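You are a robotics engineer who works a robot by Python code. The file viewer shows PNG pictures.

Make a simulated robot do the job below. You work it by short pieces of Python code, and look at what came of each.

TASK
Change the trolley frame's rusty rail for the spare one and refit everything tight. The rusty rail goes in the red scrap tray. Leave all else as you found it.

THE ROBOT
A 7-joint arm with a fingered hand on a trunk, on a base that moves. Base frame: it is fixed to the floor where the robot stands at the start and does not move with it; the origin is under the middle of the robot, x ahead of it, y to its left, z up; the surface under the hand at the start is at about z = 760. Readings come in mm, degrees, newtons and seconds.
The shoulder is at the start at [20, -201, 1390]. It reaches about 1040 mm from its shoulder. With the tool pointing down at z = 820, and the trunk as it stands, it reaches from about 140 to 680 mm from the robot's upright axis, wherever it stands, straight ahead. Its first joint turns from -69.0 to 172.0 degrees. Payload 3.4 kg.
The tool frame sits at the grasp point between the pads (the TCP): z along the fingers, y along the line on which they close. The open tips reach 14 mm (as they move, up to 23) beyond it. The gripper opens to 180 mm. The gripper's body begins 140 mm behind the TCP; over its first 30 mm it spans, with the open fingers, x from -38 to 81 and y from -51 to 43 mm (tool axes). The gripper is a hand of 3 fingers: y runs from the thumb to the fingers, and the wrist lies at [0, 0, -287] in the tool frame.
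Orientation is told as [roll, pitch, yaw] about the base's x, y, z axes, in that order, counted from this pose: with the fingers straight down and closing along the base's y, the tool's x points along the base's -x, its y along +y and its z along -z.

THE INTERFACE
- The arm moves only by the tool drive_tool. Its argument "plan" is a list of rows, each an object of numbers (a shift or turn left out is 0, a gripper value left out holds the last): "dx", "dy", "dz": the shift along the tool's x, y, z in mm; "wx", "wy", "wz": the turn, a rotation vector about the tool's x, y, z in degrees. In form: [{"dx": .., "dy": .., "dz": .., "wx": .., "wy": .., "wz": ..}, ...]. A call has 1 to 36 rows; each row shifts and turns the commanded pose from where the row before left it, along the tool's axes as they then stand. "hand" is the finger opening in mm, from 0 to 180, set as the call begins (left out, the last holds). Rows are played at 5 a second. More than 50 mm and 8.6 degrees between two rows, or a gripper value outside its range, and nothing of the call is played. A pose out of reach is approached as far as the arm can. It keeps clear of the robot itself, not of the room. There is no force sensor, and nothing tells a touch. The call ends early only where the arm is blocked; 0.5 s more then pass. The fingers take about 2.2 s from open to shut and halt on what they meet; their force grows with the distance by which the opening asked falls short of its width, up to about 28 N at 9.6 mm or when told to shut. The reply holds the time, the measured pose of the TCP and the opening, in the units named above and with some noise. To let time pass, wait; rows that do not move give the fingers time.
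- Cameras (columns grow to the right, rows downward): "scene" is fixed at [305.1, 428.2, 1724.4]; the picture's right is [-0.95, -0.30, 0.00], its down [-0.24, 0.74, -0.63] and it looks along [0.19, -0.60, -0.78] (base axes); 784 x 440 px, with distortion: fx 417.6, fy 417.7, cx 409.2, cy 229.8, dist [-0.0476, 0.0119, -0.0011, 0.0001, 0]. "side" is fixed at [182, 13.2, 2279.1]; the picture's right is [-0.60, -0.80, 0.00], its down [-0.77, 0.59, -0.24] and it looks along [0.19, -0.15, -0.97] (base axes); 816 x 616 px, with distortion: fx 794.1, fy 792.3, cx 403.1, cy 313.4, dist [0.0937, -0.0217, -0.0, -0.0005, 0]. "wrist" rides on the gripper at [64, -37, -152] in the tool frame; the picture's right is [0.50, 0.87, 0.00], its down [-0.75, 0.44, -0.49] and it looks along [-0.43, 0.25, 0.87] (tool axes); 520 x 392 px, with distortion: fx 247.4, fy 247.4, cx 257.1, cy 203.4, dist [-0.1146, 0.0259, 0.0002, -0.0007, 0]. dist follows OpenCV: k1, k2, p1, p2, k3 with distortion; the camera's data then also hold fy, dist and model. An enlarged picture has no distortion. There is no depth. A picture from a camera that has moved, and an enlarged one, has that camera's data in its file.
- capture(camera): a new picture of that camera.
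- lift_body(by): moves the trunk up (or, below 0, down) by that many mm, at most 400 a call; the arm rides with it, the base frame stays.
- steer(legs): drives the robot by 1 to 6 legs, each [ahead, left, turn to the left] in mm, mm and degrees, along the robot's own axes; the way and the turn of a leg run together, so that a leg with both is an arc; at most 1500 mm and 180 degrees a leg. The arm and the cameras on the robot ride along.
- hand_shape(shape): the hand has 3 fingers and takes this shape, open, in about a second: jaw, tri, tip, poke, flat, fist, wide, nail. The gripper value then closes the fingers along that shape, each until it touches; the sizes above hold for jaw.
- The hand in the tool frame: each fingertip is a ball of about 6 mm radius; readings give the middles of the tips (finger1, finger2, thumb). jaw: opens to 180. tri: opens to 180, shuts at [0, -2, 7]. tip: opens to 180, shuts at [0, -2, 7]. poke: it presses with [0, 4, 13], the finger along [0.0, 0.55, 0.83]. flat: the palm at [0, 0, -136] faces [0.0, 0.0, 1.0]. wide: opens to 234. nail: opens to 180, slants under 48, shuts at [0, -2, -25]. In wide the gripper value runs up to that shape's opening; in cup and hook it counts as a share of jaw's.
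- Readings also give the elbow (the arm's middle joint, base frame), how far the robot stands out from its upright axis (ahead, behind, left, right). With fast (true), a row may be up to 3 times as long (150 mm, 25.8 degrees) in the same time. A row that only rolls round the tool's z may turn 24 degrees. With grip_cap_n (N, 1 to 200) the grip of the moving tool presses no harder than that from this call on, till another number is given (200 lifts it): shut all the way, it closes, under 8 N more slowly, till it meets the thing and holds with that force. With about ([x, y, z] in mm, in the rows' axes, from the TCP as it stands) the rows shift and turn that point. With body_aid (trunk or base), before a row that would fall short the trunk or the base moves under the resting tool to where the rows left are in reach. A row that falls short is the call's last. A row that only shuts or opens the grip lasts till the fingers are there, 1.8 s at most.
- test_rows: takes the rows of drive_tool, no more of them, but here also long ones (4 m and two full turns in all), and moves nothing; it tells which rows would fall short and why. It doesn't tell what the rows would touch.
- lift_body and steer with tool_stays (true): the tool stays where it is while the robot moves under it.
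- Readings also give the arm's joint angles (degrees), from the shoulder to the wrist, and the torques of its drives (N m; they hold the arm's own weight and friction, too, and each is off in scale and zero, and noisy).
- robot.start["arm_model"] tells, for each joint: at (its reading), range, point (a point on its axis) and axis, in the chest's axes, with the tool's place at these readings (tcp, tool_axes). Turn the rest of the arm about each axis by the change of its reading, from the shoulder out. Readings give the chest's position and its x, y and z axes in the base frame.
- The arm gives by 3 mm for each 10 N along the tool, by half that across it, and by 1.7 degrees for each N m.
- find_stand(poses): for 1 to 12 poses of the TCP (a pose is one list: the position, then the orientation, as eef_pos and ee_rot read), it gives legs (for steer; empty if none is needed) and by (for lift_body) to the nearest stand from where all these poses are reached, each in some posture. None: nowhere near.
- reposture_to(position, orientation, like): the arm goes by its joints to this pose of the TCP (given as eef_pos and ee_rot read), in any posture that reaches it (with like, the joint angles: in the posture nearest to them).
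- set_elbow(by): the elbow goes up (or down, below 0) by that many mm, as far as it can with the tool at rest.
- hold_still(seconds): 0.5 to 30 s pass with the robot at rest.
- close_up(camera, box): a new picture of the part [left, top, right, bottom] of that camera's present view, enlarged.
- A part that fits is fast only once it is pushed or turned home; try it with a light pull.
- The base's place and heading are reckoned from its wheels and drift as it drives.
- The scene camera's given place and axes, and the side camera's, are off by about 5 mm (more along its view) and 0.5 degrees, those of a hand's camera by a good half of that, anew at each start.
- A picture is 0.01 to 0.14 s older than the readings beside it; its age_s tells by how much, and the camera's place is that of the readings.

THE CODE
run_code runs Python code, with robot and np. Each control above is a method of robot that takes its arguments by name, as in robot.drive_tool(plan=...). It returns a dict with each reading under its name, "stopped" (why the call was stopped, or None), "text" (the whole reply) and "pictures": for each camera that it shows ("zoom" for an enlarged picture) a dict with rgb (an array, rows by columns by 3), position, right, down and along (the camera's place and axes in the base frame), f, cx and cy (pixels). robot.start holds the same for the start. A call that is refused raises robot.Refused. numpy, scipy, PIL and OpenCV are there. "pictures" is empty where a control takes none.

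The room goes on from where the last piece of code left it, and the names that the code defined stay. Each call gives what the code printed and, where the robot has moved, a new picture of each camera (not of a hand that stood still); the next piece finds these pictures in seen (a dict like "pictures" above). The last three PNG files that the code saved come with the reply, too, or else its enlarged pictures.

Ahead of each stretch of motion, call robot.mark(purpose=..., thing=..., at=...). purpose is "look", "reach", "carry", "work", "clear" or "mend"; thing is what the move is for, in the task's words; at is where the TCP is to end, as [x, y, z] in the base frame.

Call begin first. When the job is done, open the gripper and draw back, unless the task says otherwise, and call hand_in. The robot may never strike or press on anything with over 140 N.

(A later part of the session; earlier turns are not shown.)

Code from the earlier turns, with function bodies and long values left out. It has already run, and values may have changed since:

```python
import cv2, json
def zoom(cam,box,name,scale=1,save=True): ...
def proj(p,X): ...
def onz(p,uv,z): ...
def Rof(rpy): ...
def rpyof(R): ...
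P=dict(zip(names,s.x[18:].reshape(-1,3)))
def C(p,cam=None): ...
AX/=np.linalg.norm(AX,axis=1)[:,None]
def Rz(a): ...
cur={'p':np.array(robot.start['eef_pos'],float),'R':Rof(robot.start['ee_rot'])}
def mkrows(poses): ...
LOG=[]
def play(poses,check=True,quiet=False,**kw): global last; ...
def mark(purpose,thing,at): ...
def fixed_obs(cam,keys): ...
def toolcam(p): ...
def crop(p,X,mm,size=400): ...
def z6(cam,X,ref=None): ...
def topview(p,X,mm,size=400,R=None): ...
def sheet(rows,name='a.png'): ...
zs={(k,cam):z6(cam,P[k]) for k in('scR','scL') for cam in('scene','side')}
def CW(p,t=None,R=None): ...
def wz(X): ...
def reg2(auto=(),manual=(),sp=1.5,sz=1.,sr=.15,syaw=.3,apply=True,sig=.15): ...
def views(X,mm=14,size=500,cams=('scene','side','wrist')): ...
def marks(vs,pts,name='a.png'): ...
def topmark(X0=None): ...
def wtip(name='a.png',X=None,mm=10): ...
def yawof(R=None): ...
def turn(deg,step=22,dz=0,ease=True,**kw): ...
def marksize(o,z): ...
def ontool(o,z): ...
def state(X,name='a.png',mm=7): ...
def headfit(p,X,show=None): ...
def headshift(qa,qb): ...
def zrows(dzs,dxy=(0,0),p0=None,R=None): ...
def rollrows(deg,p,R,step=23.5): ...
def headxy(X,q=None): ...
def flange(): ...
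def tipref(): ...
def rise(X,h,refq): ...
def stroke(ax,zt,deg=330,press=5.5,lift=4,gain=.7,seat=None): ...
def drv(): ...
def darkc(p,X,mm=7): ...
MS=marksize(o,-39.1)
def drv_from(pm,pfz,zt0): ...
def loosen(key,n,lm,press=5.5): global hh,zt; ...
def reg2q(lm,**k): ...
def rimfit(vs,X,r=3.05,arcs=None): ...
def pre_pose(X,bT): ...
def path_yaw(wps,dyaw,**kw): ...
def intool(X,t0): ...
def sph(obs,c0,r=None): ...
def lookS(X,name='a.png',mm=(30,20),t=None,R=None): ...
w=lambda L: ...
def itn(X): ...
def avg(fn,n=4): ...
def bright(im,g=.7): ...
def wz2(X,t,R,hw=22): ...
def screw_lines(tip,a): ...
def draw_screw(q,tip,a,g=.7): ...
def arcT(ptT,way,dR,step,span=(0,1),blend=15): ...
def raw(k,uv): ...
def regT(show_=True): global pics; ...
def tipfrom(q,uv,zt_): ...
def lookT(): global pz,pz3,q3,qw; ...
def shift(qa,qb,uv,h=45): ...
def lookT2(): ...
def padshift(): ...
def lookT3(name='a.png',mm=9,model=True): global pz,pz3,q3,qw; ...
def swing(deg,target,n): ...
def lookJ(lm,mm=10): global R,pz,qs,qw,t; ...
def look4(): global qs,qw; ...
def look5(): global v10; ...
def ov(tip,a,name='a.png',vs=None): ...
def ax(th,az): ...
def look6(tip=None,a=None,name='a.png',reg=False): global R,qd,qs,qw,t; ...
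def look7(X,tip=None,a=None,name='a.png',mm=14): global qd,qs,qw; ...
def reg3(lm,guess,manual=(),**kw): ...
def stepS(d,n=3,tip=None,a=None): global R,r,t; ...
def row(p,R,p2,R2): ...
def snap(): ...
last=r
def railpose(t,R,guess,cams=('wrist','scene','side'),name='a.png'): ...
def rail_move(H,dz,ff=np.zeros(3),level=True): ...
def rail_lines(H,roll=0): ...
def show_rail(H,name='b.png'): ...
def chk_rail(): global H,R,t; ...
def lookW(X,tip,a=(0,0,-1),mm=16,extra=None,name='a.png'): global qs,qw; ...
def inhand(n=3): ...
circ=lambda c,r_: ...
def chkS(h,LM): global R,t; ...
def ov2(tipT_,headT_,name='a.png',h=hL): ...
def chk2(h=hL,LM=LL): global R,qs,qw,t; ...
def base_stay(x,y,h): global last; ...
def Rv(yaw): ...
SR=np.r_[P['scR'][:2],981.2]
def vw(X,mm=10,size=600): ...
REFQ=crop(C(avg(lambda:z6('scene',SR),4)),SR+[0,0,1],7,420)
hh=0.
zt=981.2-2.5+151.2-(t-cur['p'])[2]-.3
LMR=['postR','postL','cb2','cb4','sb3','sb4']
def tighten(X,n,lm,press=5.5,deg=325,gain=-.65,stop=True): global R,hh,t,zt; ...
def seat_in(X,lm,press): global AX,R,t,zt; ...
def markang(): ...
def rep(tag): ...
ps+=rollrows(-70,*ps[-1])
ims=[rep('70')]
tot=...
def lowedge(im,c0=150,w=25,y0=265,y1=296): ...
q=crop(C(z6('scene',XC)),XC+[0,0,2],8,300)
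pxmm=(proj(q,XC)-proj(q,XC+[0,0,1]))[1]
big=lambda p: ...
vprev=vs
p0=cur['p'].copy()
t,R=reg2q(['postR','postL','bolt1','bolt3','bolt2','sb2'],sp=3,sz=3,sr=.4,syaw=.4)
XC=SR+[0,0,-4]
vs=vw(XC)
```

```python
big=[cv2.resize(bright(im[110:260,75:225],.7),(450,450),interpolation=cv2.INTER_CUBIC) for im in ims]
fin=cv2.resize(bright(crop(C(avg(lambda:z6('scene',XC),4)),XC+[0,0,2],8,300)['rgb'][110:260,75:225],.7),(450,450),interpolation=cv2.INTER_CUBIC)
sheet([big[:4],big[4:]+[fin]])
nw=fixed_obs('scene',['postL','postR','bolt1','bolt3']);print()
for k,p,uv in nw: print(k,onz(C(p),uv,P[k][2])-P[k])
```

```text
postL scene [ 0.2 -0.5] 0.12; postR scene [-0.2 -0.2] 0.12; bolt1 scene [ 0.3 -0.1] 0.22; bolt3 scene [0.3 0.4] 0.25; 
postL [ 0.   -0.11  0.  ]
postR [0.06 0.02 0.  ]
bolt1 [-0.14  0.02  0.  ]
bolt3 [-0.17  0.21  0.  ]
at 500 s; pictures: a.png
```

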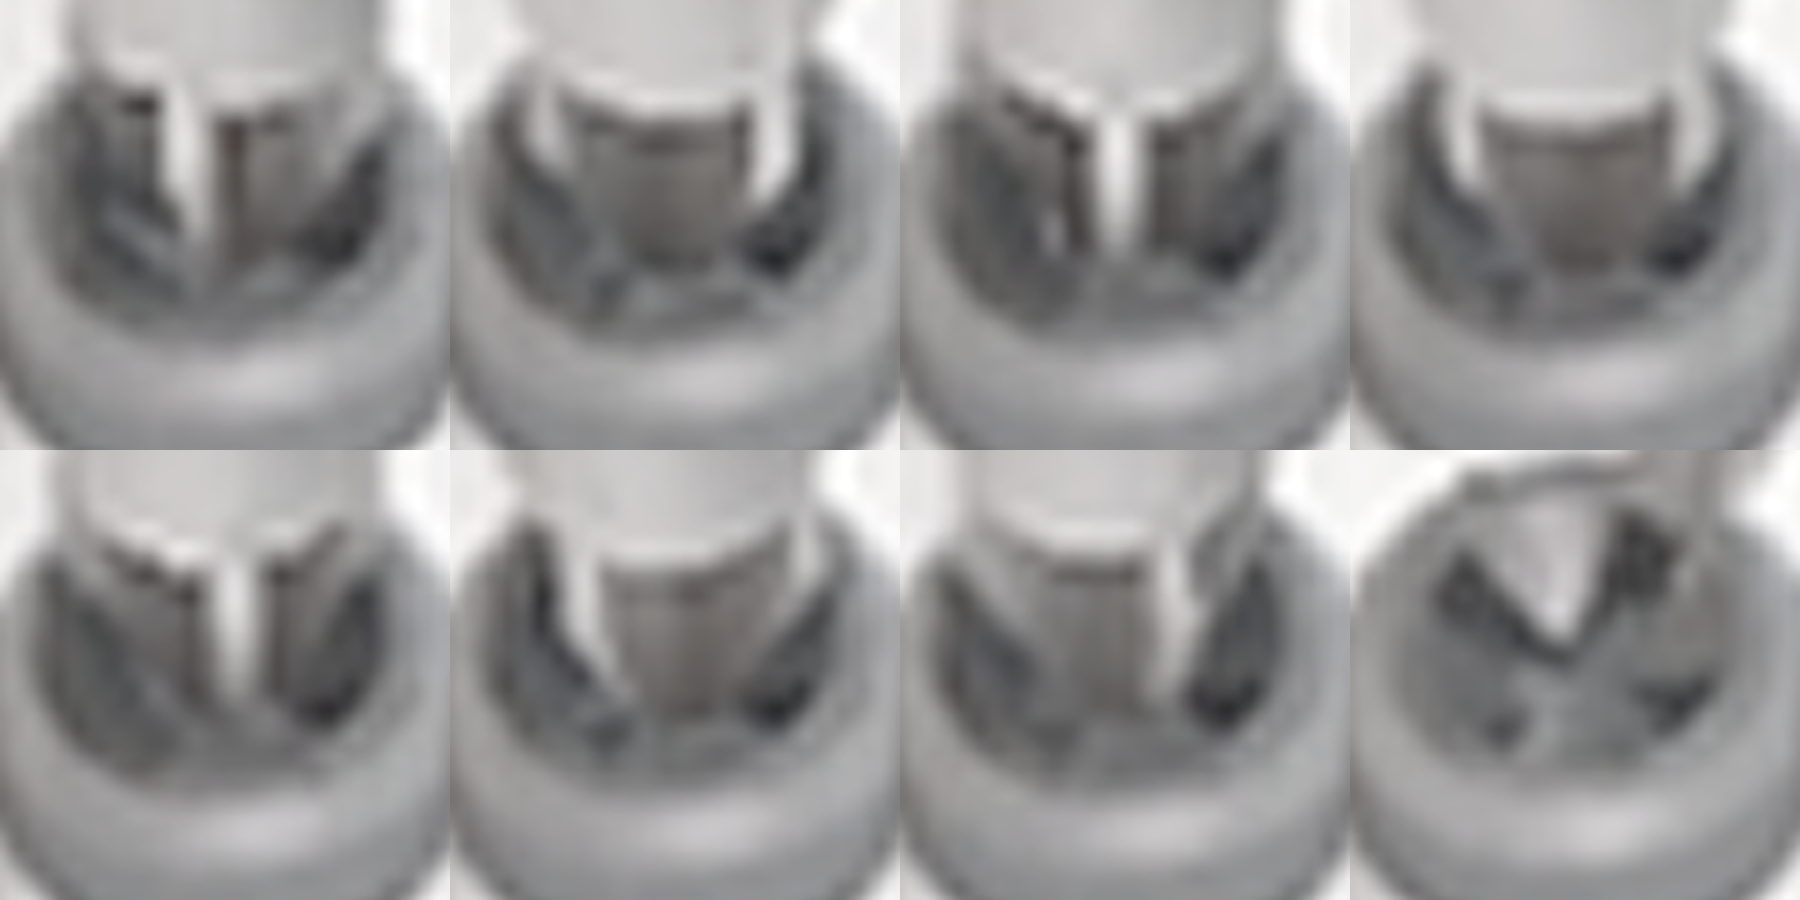

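```python
SL=np.array([485.9,122.78,981.2]);tipT,top,e=drv();tipT[2]+=2;yawA=165.
off=np.array([0,0,-1.3]);hv=SL+[0,0,6.5]-Rof([0,0,yawA])@tipT-off;p0=cur['p'].copy();R0_=cur['R'].copy();dy=(yawA-rpyof(R0_)[2])%360;print(hv,dy)
n=16;w=np.minimum(1,np.minimum((np.arange(n)+1)/2,(n-np.arange(n))/2.5));f=np.cumsum(w)/w.sum()
sm=lambda x:x*x*(3-2*x)
ps=[(p0+(hv-p0)*sm(np.clip((a-.06)/.86,0,1))+[0,0,14*np.sin(np.pi*a)**.6 if a<.9999 else 0],R0_@Rz(-dy*a)) for a in f];print([p[0].round() for p in ps],np.diff(np.r_[0,f]).max()*dy)
print(robot.test_rows(plan=mkrows(ps))['text'])
mark('carry','the yellow screwdriver to the left screw',hv);r=play(ps,check=False,fast=True);print(r["joints allow a turn about the tool's z of"])
LML=['postL','postR','bolt1','cb2','cb4','sb3','sb4']
t,R=reg2(LML,sp=3,sz=3,sr=.4,syaw=.4,apply=False);tipT,top,e=drv();tipT[2]+=2;tp=t+R@tipT;print(tipT,top,tp-SL)
vs=vw(SL+[0,0,3]);marks(vs,[tp,SL])
```

```text
[ 487.    122.22 1136.19] 315.0000276240646
[array([ 464.,  -36., 1137.]), array([ 464.,  -35., 1140.]), array([ 465.,  -29., 1142.]), array([ 467.,  -18., 1144.]), array([ 469.,   -4., 1146.]), array([ 471.,   12., 1147.]), array([ 474.,   30., 1148.]), array([ 476.,   49., 1149.]), array([ 479.,   67., 1149.]), array([ 482.,   84., 1149.]), array([ 484.,   99., 1148.]), array([ 485.,  111., 1147.]), array([ 487.,  119., 1145.]), array([ 487.,  122., 1142.]), array([ 487.,  122., 1139.]), array([ 487.,  122., 1136.])] 21.42857330775952
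every row is in reach
fingertips at the last pose, as now bent (base frame): [[503.0, 114.0, 1128.0], [474.0, 119.0, 1128.0], [492.0, 141.0, 1129.0]]
t 503.4 pos [ 488.3  126.5 1133.3] d [ 1.3   4.28 -2.89] rot [0.0, 0.1, 165.2] w 27.5 stop None
   q [87.1, 8.1, -81.9, 106.8, 89.2, -98.3, -156.7] tq [15.82, 0.28, 10.93, -0.1, -1.19, -0.01, -0.05] chest [38.0, -12.0, 1387.2]
[330.0, -10.0]
bad postR 2.38
bad bolt1 1.21
reg [-1.17  0.97 -1.87 -0.21  0.34  0.03] res [-0.01 -0.04  0.04  0.16  0.02 -0.08 -0.14  0.1   0.07 -0.14] -> [ 485.83  123.19 1134.32] [  0.01  -0.   165.03]
[ -2.01  -0.4  146.92] [  6.     1.1  -45.35] [-1.93  1.3   6.2 ]
at 503 s; pictures: scene, wrist, side, a.png
```

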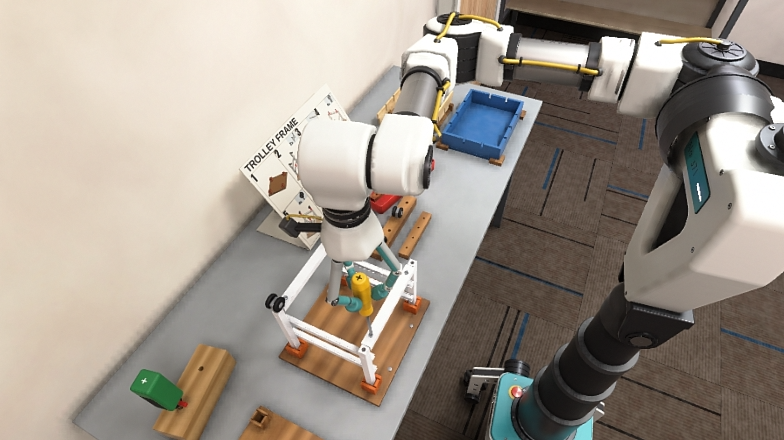

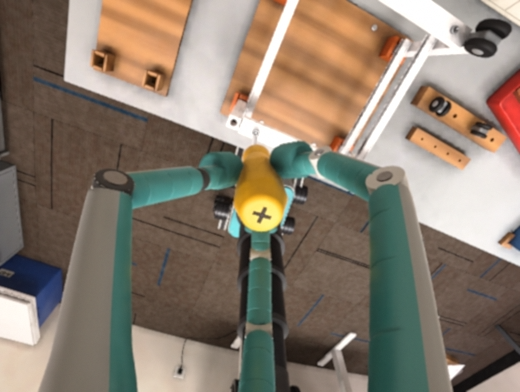

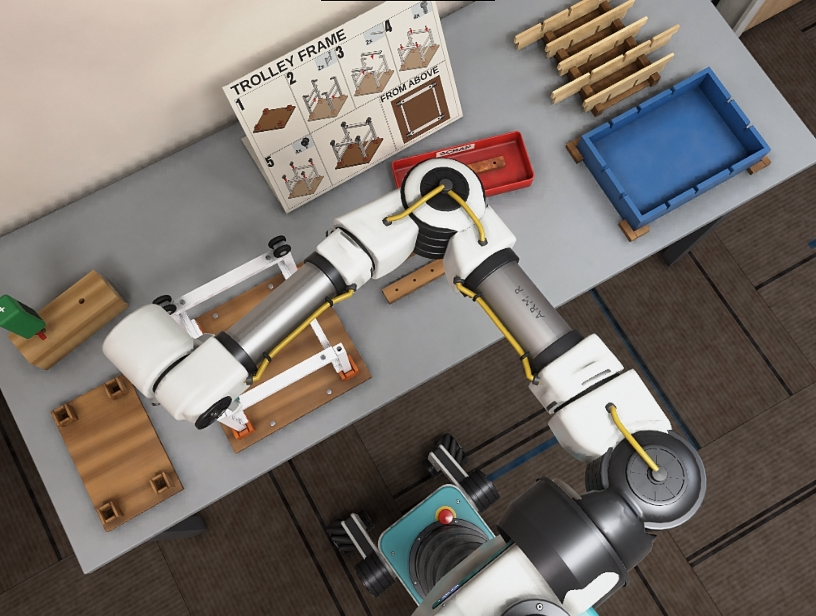

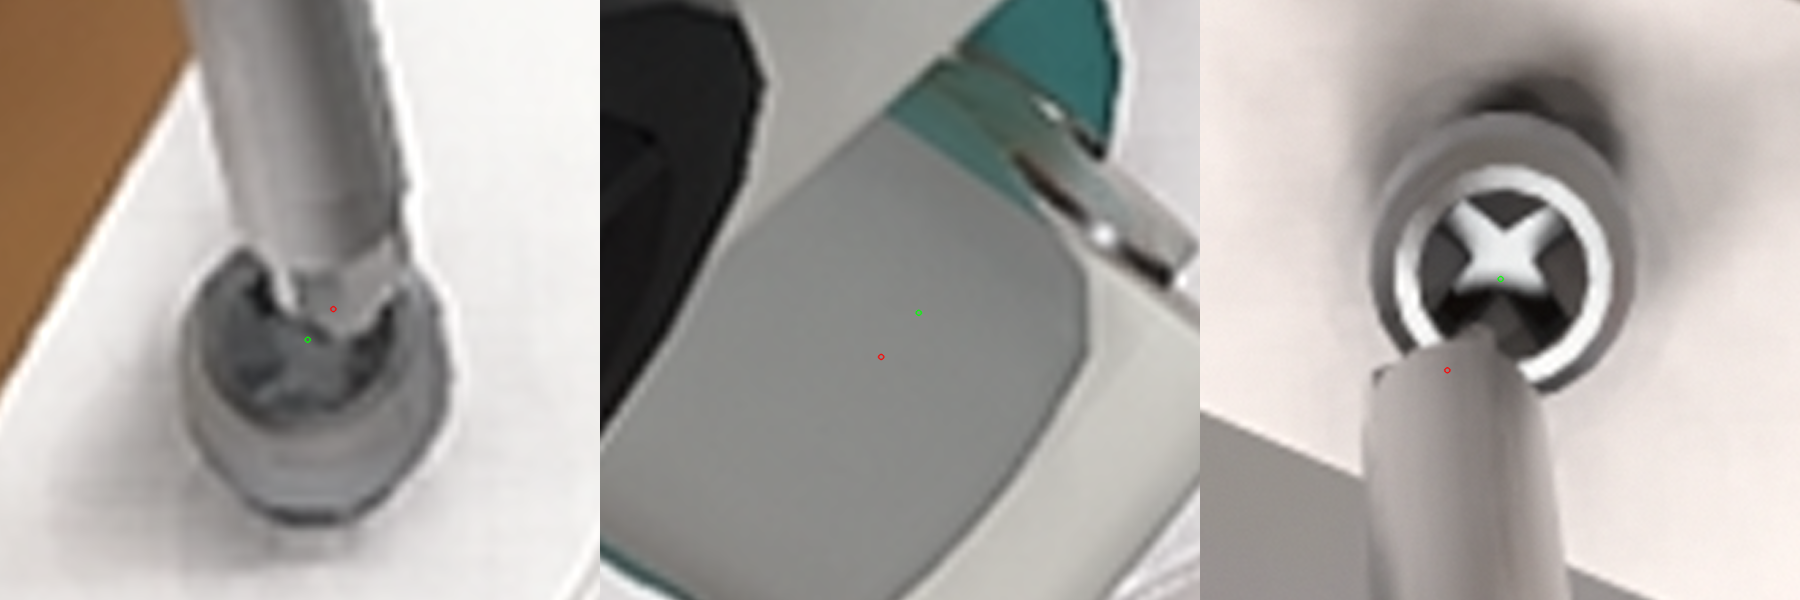

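```python
REFQ_R=REFQ;REFQ=crop(C(avg(lambda:z6('scene',SL),4)),SL+[0,0,1],7,420);hh=0.
LML=['postL','cb2','cb4','sb3','sb4']
mark('work','tighten the left screw',[SL[0],SL[1],1122])
qs=tighten(SL,3,LML,press=6)
t,R=reg2q(LML,sp=3,sz=3,sr=.4,syaw=.4);vs=vw(SL+[0,0,hh]);marks(vs,[SL+[0,0,hh],SL]);sheet([[REFQ['rgb']]+[q['rgb'] for q in qs]],'b.png');print(markang())
```

```text
0 tip [ -2.01  -0.4  146.73] off [-1.18  0.97 -1.9 ] zt 1127.0 seat [ 2.2  -1.17] head -0.72 [ 0.02 -0.  ] 511.8 -156.7 27.0
1 tip [  0.3   -0.14 147.03] off [-1.43  0.5  -1.98] zt 1126.7 seat [ 0.12 -0.45] head -0.63 [ 0.04 -0.01] 520.4 -156.7 26.7
check
(np.float64(-8.4), array([  4.7,   0.5, -45.8]))
at 520 s; pictures: scene, wrist, side, a.png, b.png
```

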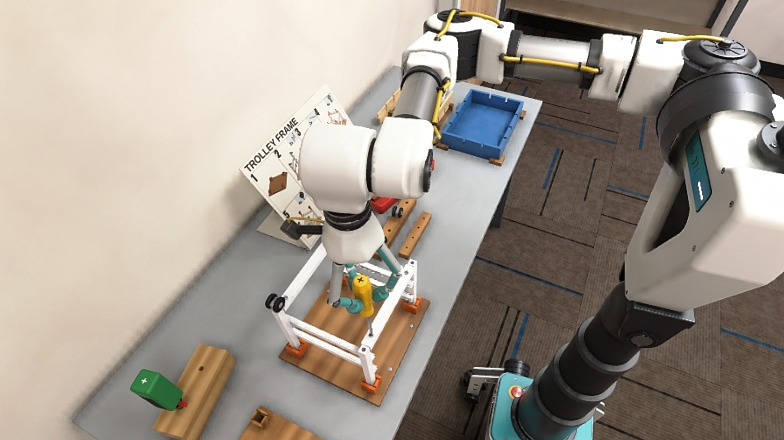

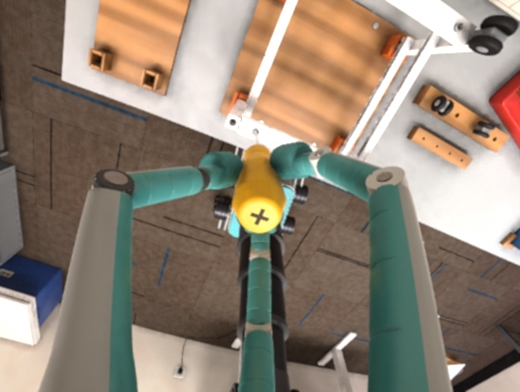

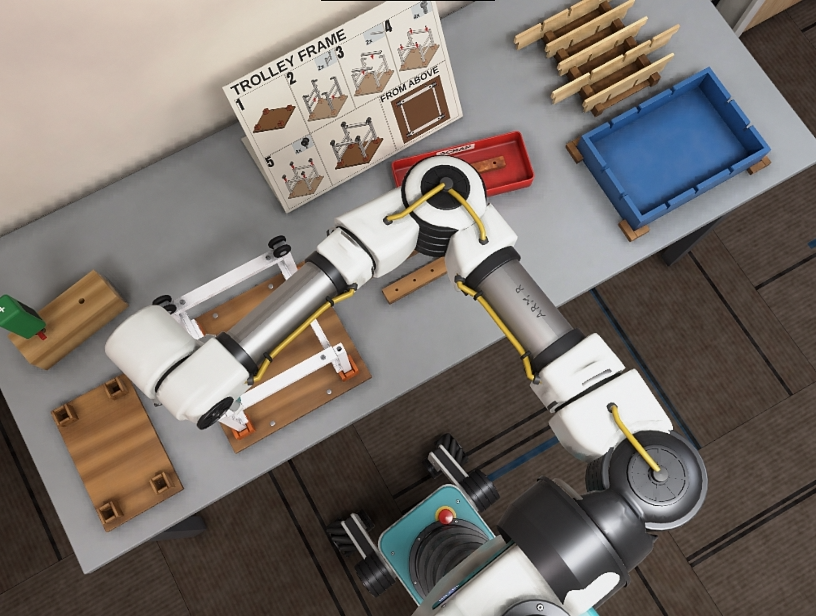

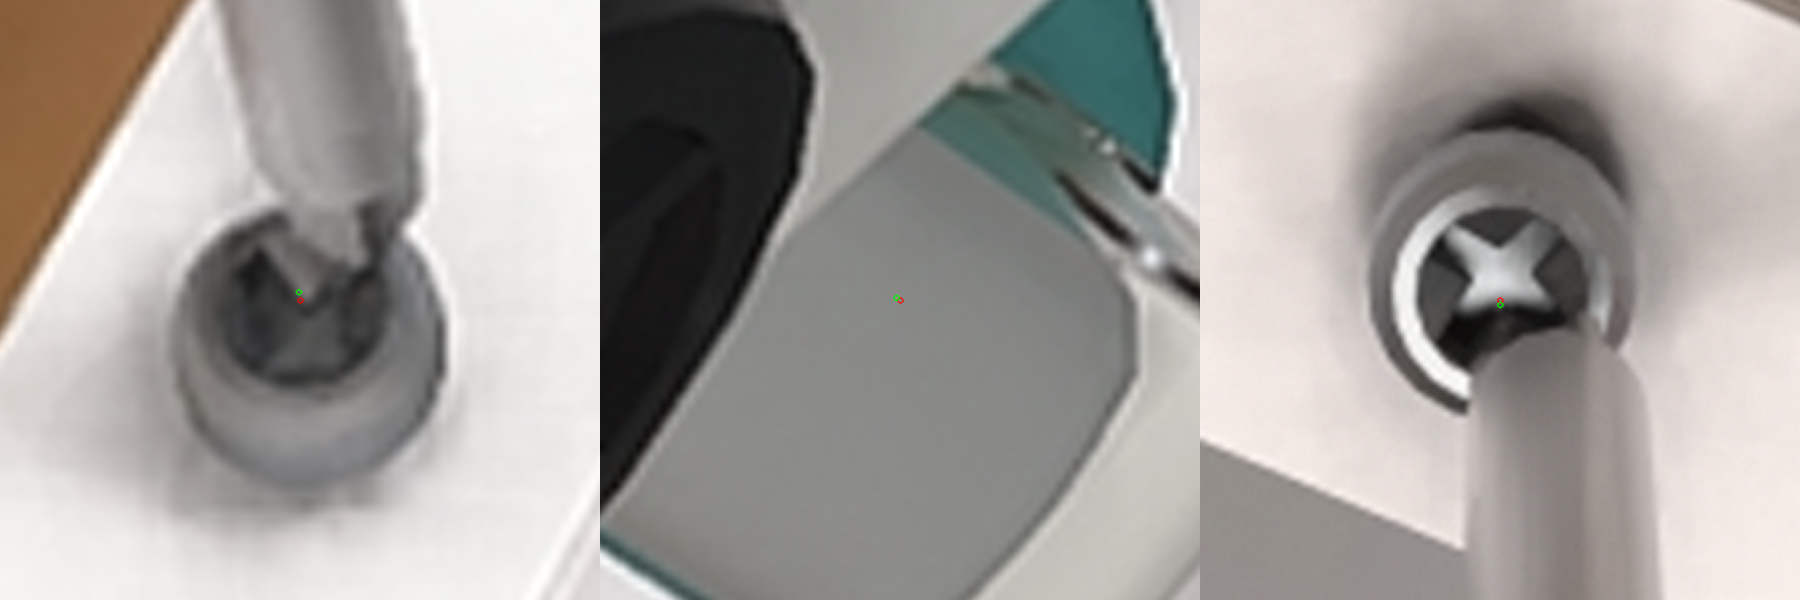

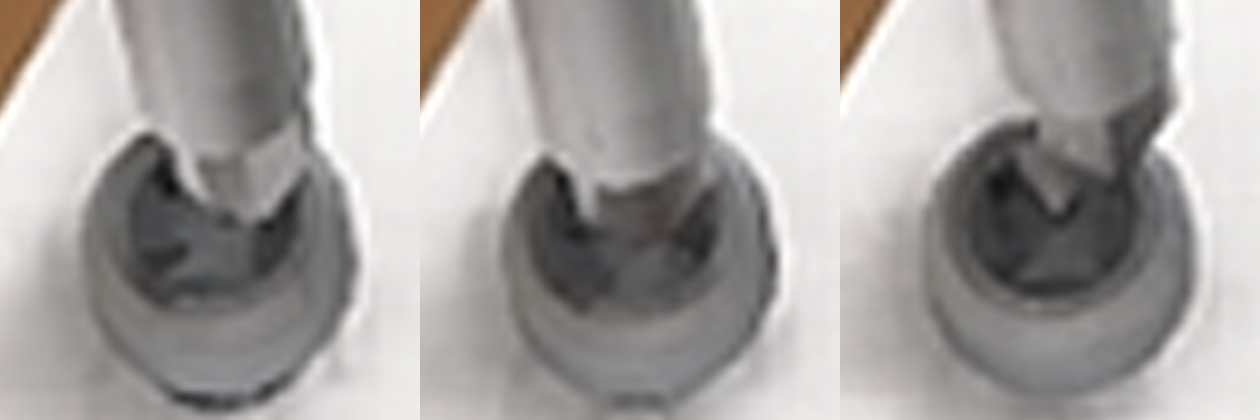

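```python
import inspect
X0=P['scL'] if 'scL' in P else None
X0=P['scL']
t,R=reg2q(LML,sp=3,sz=3,sr=.4,syaw=.4)
now=[crop(C(avg(lambda:z6(c,X0),4)),X0+[0,0,1],10,500) for c in('scene','side')]
org=[crop(C(zs['scL',c],c),X0+[0,0,1],10,500) for c in('scene','side')]
w=crop(CW(wz2(X0,t,R,16),t,R),X0+[0,0,1],10,500)
XR=P['scR']
nr=crop(C(avg(lambda:z6('scene',XR),4)),XR+[0,0,1],10,500)
sheet([[now[0]['rgb'],now[1]['rgb'],w['rgb']],[org[0]['rgb'],org[1]['rgb'],nr['rgb']]])
e=(proj(now[0],X0+[0,0,2])-proj(now[0],X0+[0,0,1]));print(e)
```

```text
[ -2.01 -10.88]
at 520 s; pictures: a.png
```

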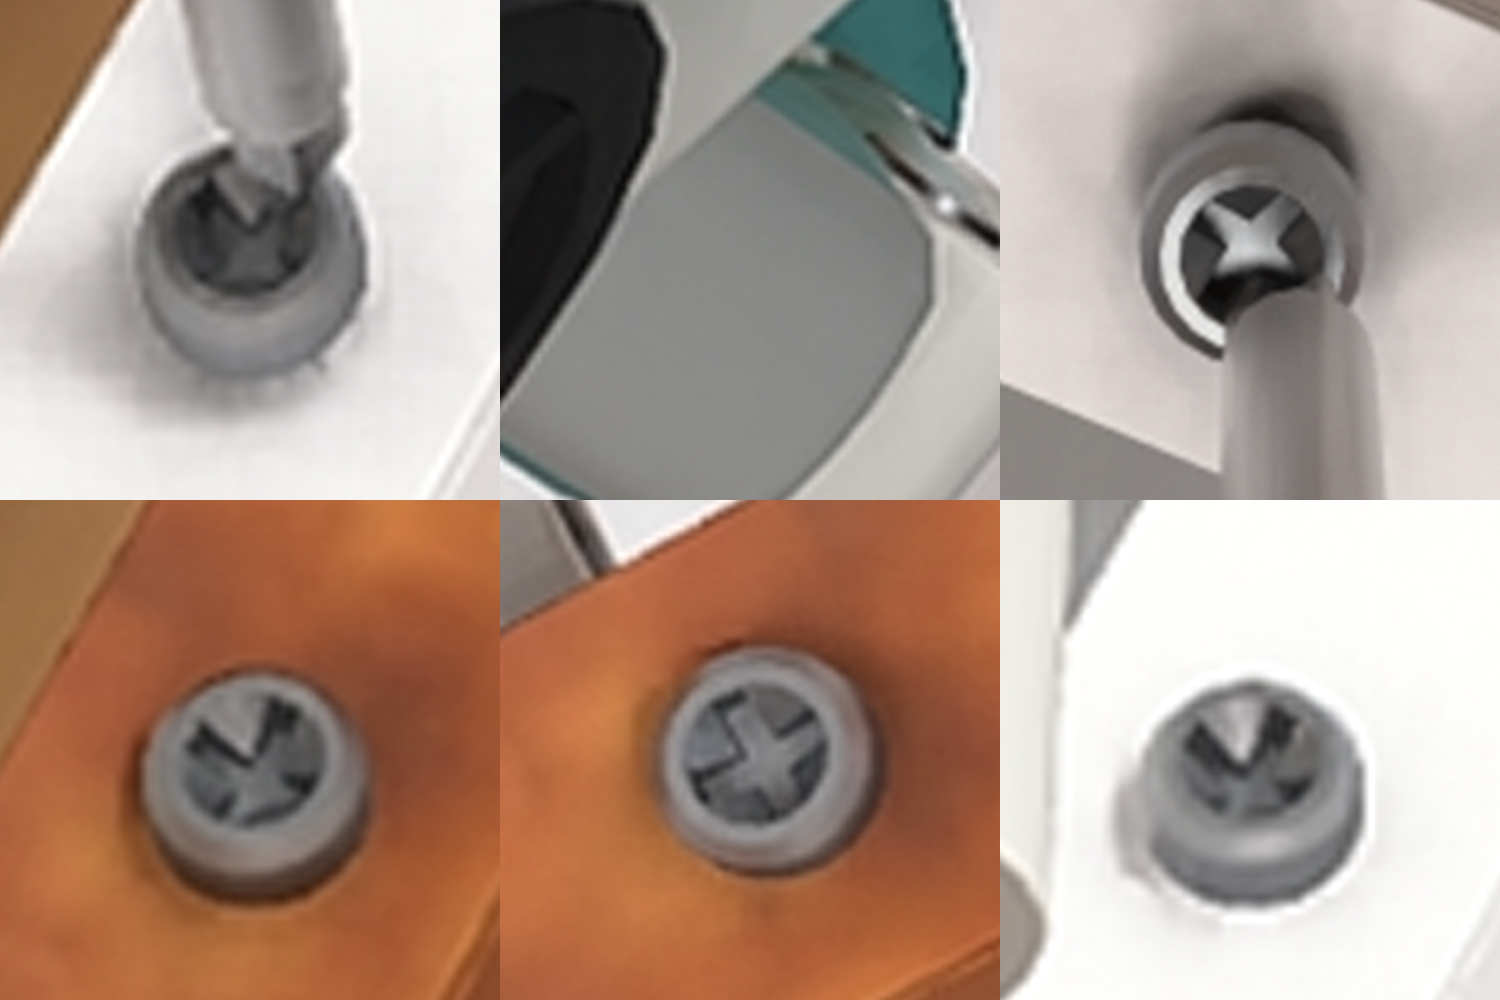

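```python
hh=-1.35
REFQ=crop(C(avg(lambda:z6('scene',SL+[0,0,hh]),3)),SL+[0,0,hh+1],7,420)
mark('work','left screw',SL+[0,0,143])
qs=tighten(SL,3,LML,press=6)
now=crop(C(avg(lambda:z6('scene',X0),3)),X0+[0,0,1],10,500)
t,R=reg2q(LML,sp=3,sz=3,sr=.4,syaw=.4);w=crop(CW(wz2(X0,t,R,16),t,R),X0+[0,0,1],10,500)
sheet([[now['rgb'],org[0]['rgb'],w['rgb']]])
```

```text
0 tip [  0.6    1.47 146.57] off [-2.12  0.03 -2.03] zt 1125.7 seat [0.77 1.72] head -1.96 [-0.01  0.  ] 529.0 -156.7 26.7
1 tip [  1.3    0.61 146.87] off [-0.98  0.28 -2.16] zt 1125.5 seat [-0.93  1.08] head -2.44 [ 0.04 -0.01] 537.7 -156.6 25.7
2 tip [  0.52   3.75 146.65] off [-2.05  0.85 -1.72] zt 1124.3 seat [1.2  3.98] head -3.2 [ 0.09 -0.02] 546.2 -156.7 25.7
at 546 s; pictures: scene, wrist, side, a.png
```

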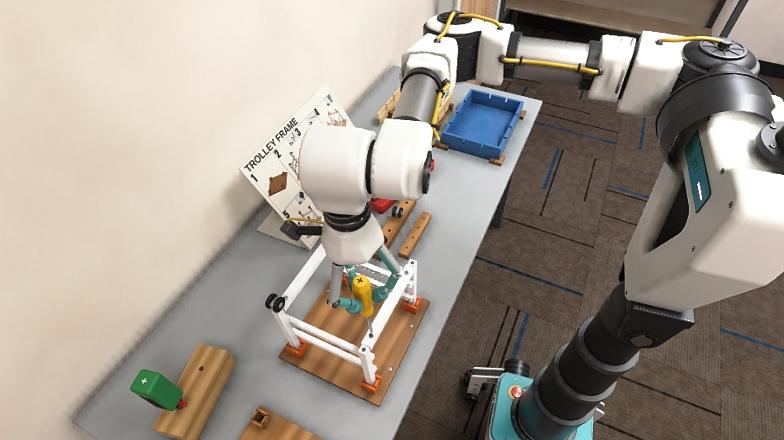

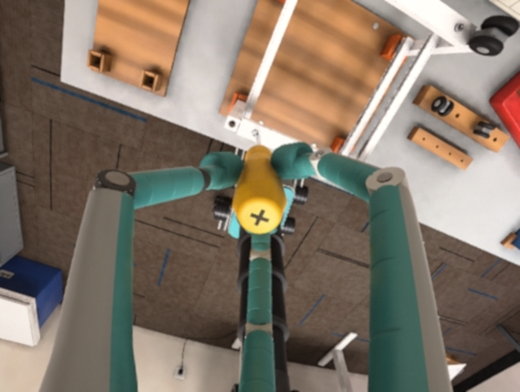

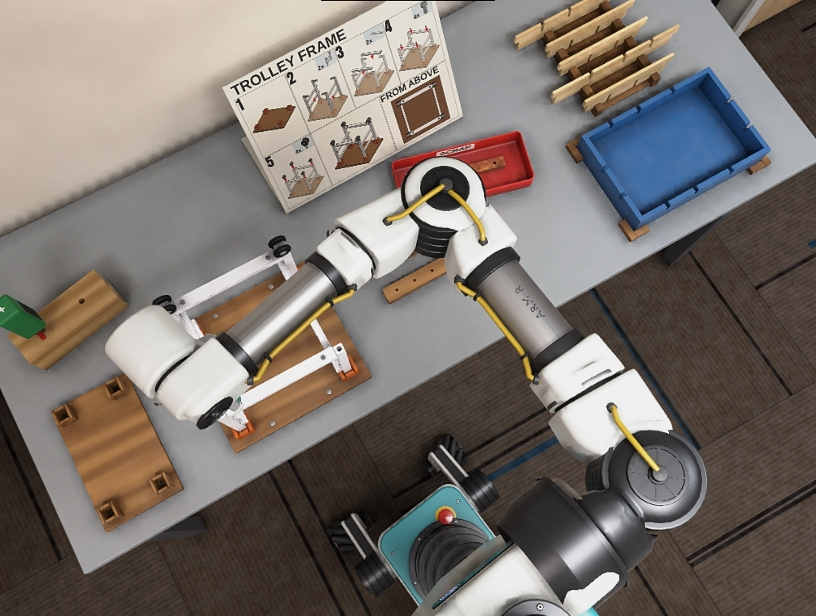

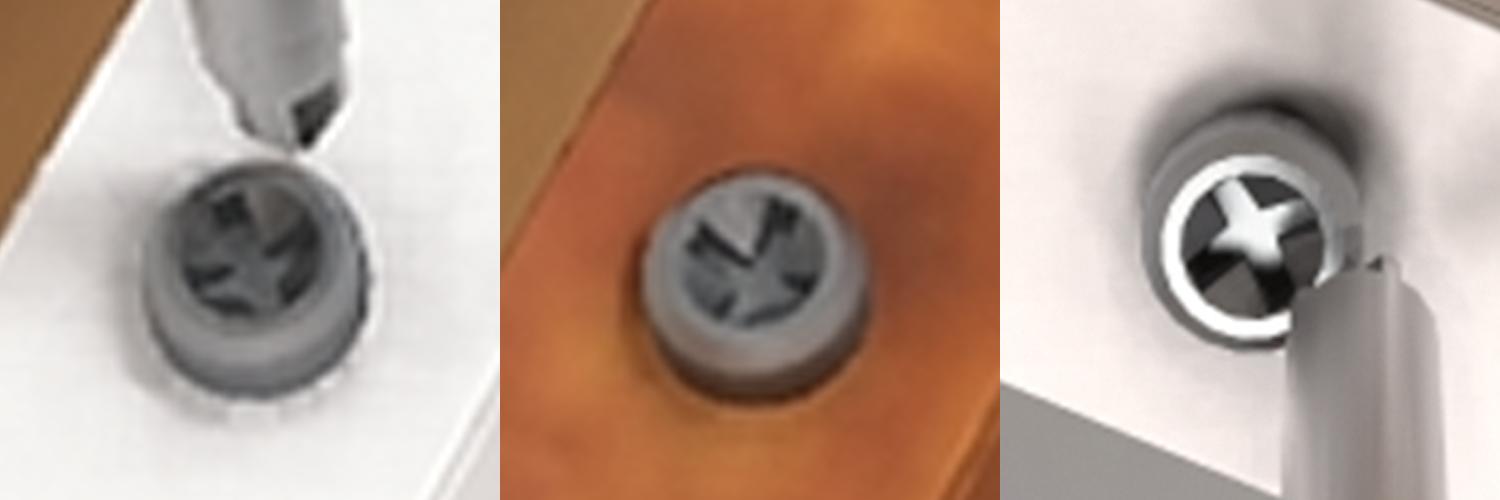

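```python
import linecache
cells={}
for i in range(1,260):
    L=linecache.getlines(f'code{i}')
    if L: cells[i]=''.join(L)
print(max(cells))
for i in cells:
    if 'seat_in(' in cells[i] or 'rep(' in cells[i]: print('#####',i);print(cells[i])
print(drv(),markang())
```

```text
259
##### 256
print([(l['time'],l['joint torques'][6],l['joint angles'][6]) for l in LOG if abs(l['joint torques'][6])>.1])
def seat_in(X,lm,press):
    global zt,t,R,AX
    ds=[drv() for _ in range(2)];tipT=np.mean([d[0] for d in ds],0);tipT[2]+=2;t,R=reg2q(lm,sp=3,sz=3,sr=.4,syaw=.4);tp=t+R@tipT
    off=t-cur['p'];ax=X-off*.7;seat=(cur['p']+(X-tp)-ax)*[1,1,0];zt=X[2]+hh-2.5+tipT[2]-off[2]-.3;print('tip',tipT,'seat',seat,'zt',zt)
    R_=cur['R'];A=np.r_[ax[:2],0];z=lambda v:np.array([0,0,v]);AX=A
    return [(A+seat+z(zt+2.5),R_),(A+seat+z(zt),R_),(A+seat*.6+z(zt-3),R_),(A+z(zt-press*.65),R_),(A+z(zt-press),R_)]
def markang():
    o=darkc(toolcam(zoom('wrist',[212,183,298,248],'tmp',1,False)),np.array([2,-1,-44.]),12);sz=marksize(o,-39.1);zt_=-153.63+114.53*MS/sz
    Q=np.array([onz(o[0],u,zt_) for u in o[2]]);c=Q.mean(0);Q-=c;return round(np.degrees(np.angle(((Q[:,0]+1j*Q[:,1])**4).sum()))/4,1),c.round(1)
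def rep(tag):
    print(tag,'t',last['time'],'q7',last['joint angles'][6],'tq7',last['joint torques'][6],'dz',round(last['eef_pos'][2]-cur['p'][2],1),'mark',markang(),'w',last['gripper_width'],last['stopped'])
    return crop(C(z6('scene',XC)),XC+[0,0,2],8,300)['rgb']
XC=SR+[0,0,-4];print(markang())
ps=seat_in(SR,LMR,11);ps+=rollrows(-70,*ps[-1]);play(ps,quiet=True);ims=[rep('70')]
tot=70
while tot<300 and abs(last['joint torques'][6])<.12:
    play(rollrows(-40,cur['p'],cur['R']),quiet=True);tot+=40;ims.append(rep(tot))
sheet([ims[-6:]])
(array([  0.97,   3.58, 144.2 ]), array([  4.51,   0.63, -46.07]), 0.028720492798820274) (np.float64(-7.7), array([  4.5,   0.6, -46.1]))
at 546 s; pictures: 2713_zoom.png, 2714_zoom.png, 2715_zoom.png
```

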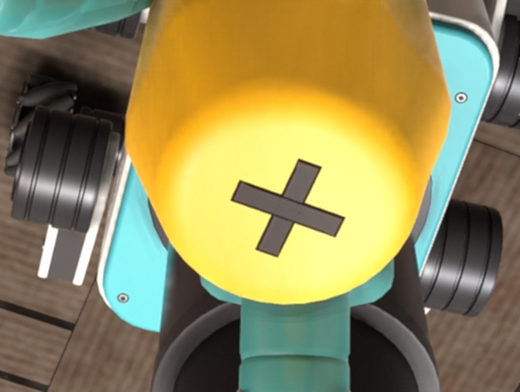

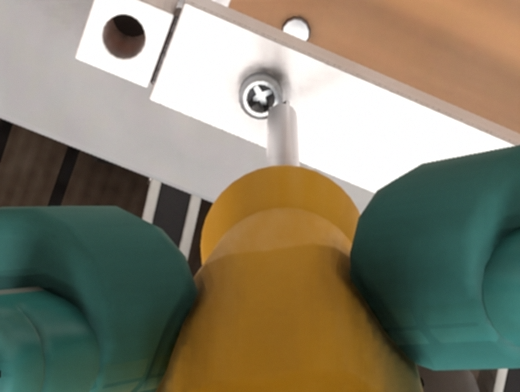

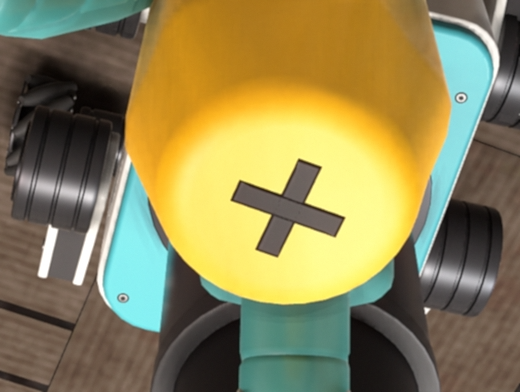

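```python
mark('work','left screw',SL+[0,0,141])
qs=tighten(SL,1,LML,press=7)
now=crop(C(avg(lambda:z6('scene',X0),3)),X0+[0,0,1],10,500)
t,R=reg2q(LML,sp=3,sz=3,sr=.4,syaw=.4);w=crop(CW(wz2(X0,t,R,16),t,R),X0+[0,0,1],10,500)
sheet([[now['rgb'],org[0]['rgb'],w['rgb']]]);print(drv(),markang())
```

```text
0 tip [  0.96   3.58 146.06] off [-1.43  0.23 -1.79] zt 1123.1 seat [0.65 3.94] head -3.74 [ 0.05 -0.01] 555.0 -156.8 26.0
(array([  0.78,   1.7 , 144.05]), array([  4.38,   1.36, -46.22]), 0.02935082470690098) (np.float64(-7.6), array([  4.5,   1.3, -46.5]))
at 555 s; pictures: scene, wrist, side, a.png
```

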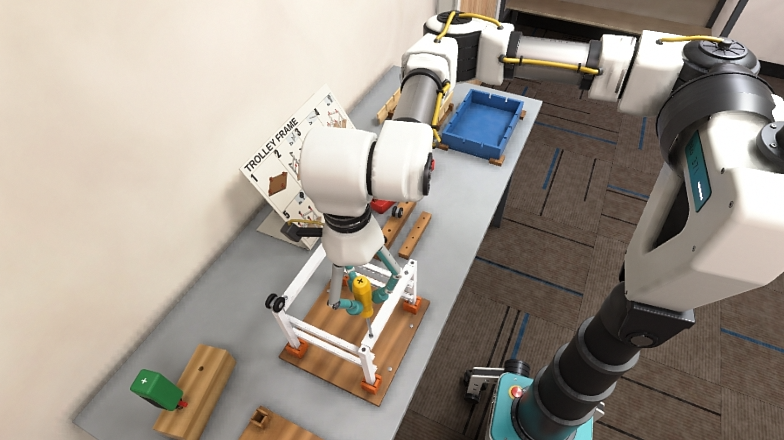

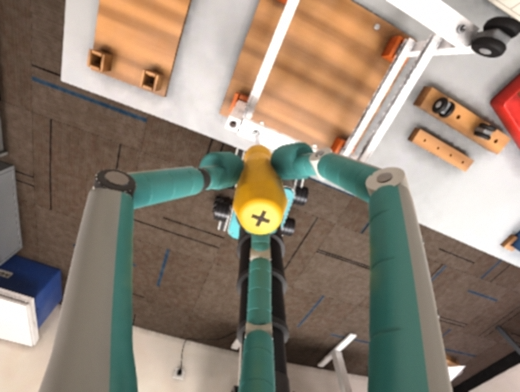

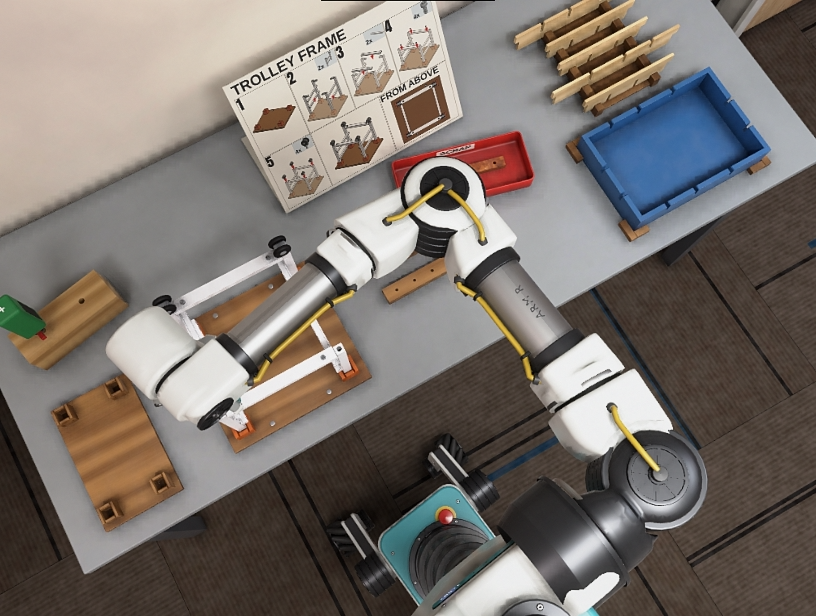

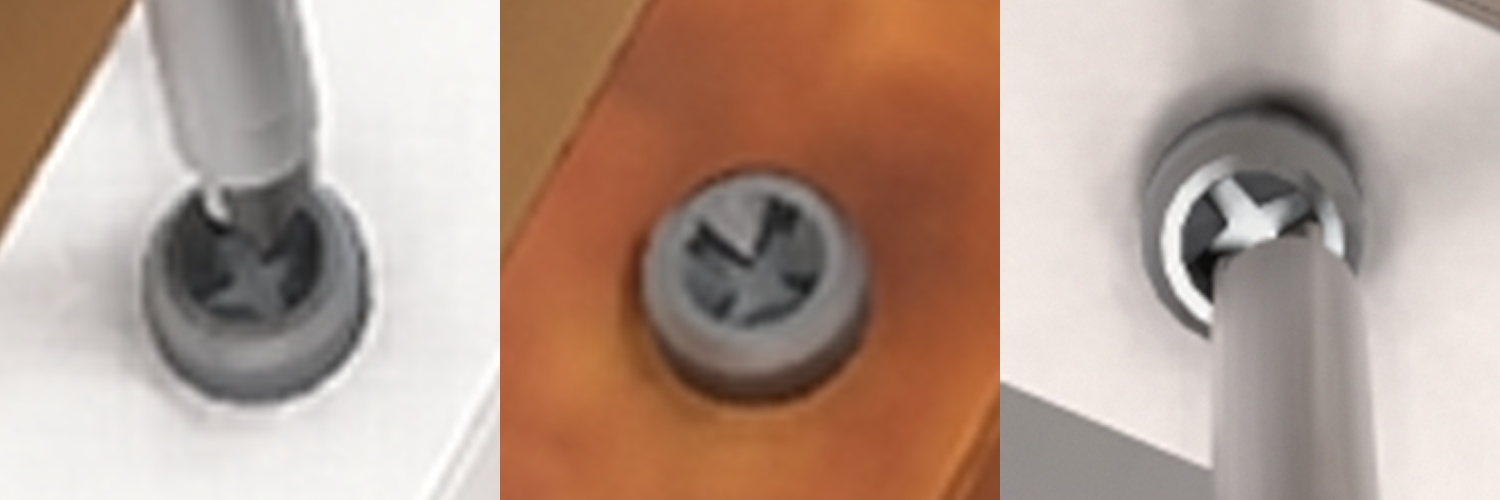

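```python
XC=SL+[0,0,-4]
mark('work','left screw',SL+[0,0,132])
ps=seat_in(SL,LML,11);ps+=rollrows(-150,*ps[-1]);play(ps,quiet=True);ims=[rep('150')]
a=crop(C(avg(lambda:z6('scene',X0),3)),X0+[0,0,1],10,500)
t,R=reg2q(LML,sp=3,sz=8,sr=.4,syaw=.4,apply=False) if False else (cur['p'],cur['R'])
sheet([[a['rgb'],now['rgb'],org[0]['rgb']]])
```

```text
tip [  0.78   1.7  146.12] seat [0.03 1.6  0.  ] zt 1122.6229236062688
150 t 558.3 q7 -7.0 tq7 0.08 dz 4.7 mark (np.float64(-26.9), array([-105.4,   59.3,  123.3])) w 25.1 None
at 558 s; pictures: scene, wrist, side, a.png
```

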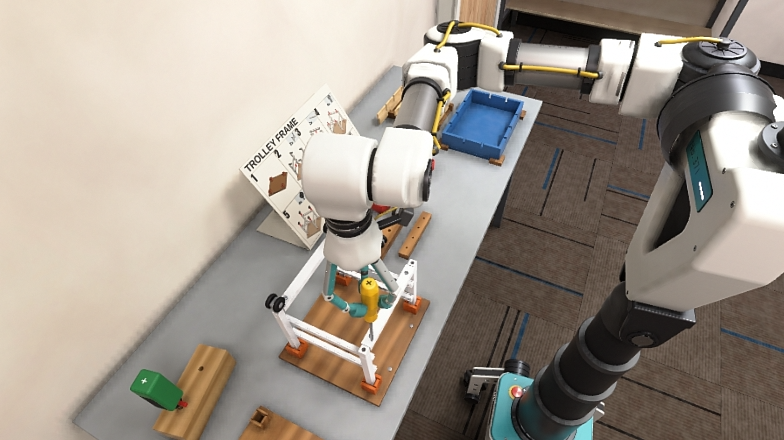

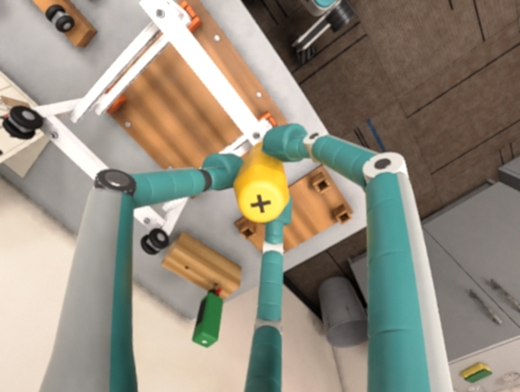

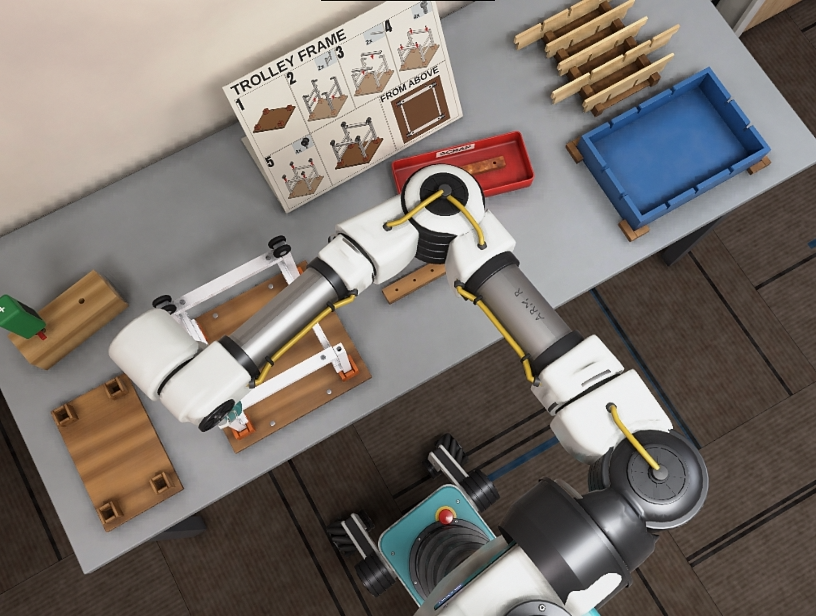

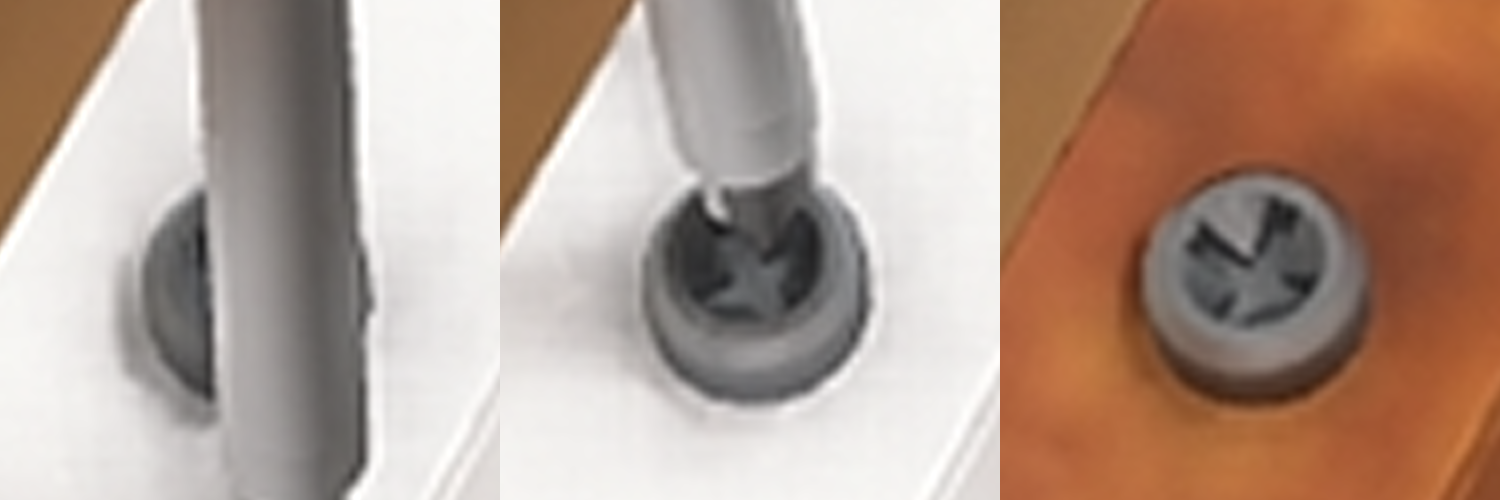

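```python
a=crop(C(avg(lambda:z6('scene',X0+[0,0,20]),3)),X0+[0,0,15],45,600)
b=crop(C(avg(lambda:z6('side',X0),3)),X0+[0,0,1],45,600)
w=zoom('wrist',[190,90,350,250],'tmp',1,False)
sheet([[a['rgb'],b['rgb'],cv2.resize(w['rgb'],(600,600))]])
print({k:v for k,v in last.items() if k not in ('pictures','text')});print(cur)
for l in LOG[-4:]: print(l['time'],l['eef_pos'],l['ee_rot'],l['joint torques'],l['fingertips'])
```

```text
{'stopped': None, 'time': 558.3, 'eef_pos': [487.8, 126.2, 1116.3], 'ee_rot': [-0.1, 0.0, 15.1], 'gripper_width': 25.1, 'shape': 'jaw', 'fingertips': [[26.1, -3.6, 6.0], [0.9, 16.3, 2.8], [0.1, -12.0, 5.4]], 'joint angles': [84.9, 8.0, -82.9, 106.6, 86.8, -97.8, -7.0], 'joint torques': [11.65, -0.23, 6.12, -0.12, -0.28, 0.48, 0.08], 'elbow': [436.8, -232.6, 1360.0], "joints allow a turn about the tool's z of": [180.0, -160.0], 'trunk travel left (down, up)': [-497.0, 46.0], 'robot x, y, heading': [31.7, -9.3, 0.1], 'stands out': [502.0, 279.0, 247.0, 290.0], 'chest position': [35.6, -12.8, 1389.0], 'chest axes': [[1.0, 0.0003, -0.0032], [-0.0003, 1.0, 0.0026], [0.0032, -0.0026, 1.0]]}
{'p': array([ 486.78,  122.29, 1111.62]), 'R': array([[-0.97, -0.26,  0.01],
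       [-0.26,  0.97,  0.  ],
       [-0.01,  0.  , -1.  ]])}
546.2 [489.6, 125.9, 1124.7] [0.2, -0.1, 165.1] [15.76, 0.29, 10.8, 0.0, -1.25, 0.07, -0.03] [[18.6, 7.5, 7.5], [-11.5, 11.6, 5.6], [-0.1, -15.0, 6.8]]
551.3 [488.3, 127.6, 1125.2] [-0.3, 0.1, -159.8] [15.68, -0.11, 10.56, 0.48, -1.2, 0.04, -0.03] [[17.3, 7.6, 7.0], [-11.5, 11.6, 5.6], [-0.1, -15.3, 4.5]]
555.0 [488.3, 127.5, 1125.3] [0.1, 0.1, 165.2] [15.67, -0.23, 10.75, 0.12, -1.25, 0.05, -0.06] [[18.0, 7.8, 6.3], [-11.5, 11.6, 5.6], [-0.1, -15.3, 4.5]]
558.3 [487.8, 126.2, 1116.3] [-0.1, 0.0, 15.1] [11.65, -0.23, 6.12, -0.12, -0.28, 0.48, 0.08] [[26.1, -3.6, 6.0], [0.9, 16.3, 2.8], [0.1, -12.0, 5.4]]
at 558 s; pictures: a.png
```

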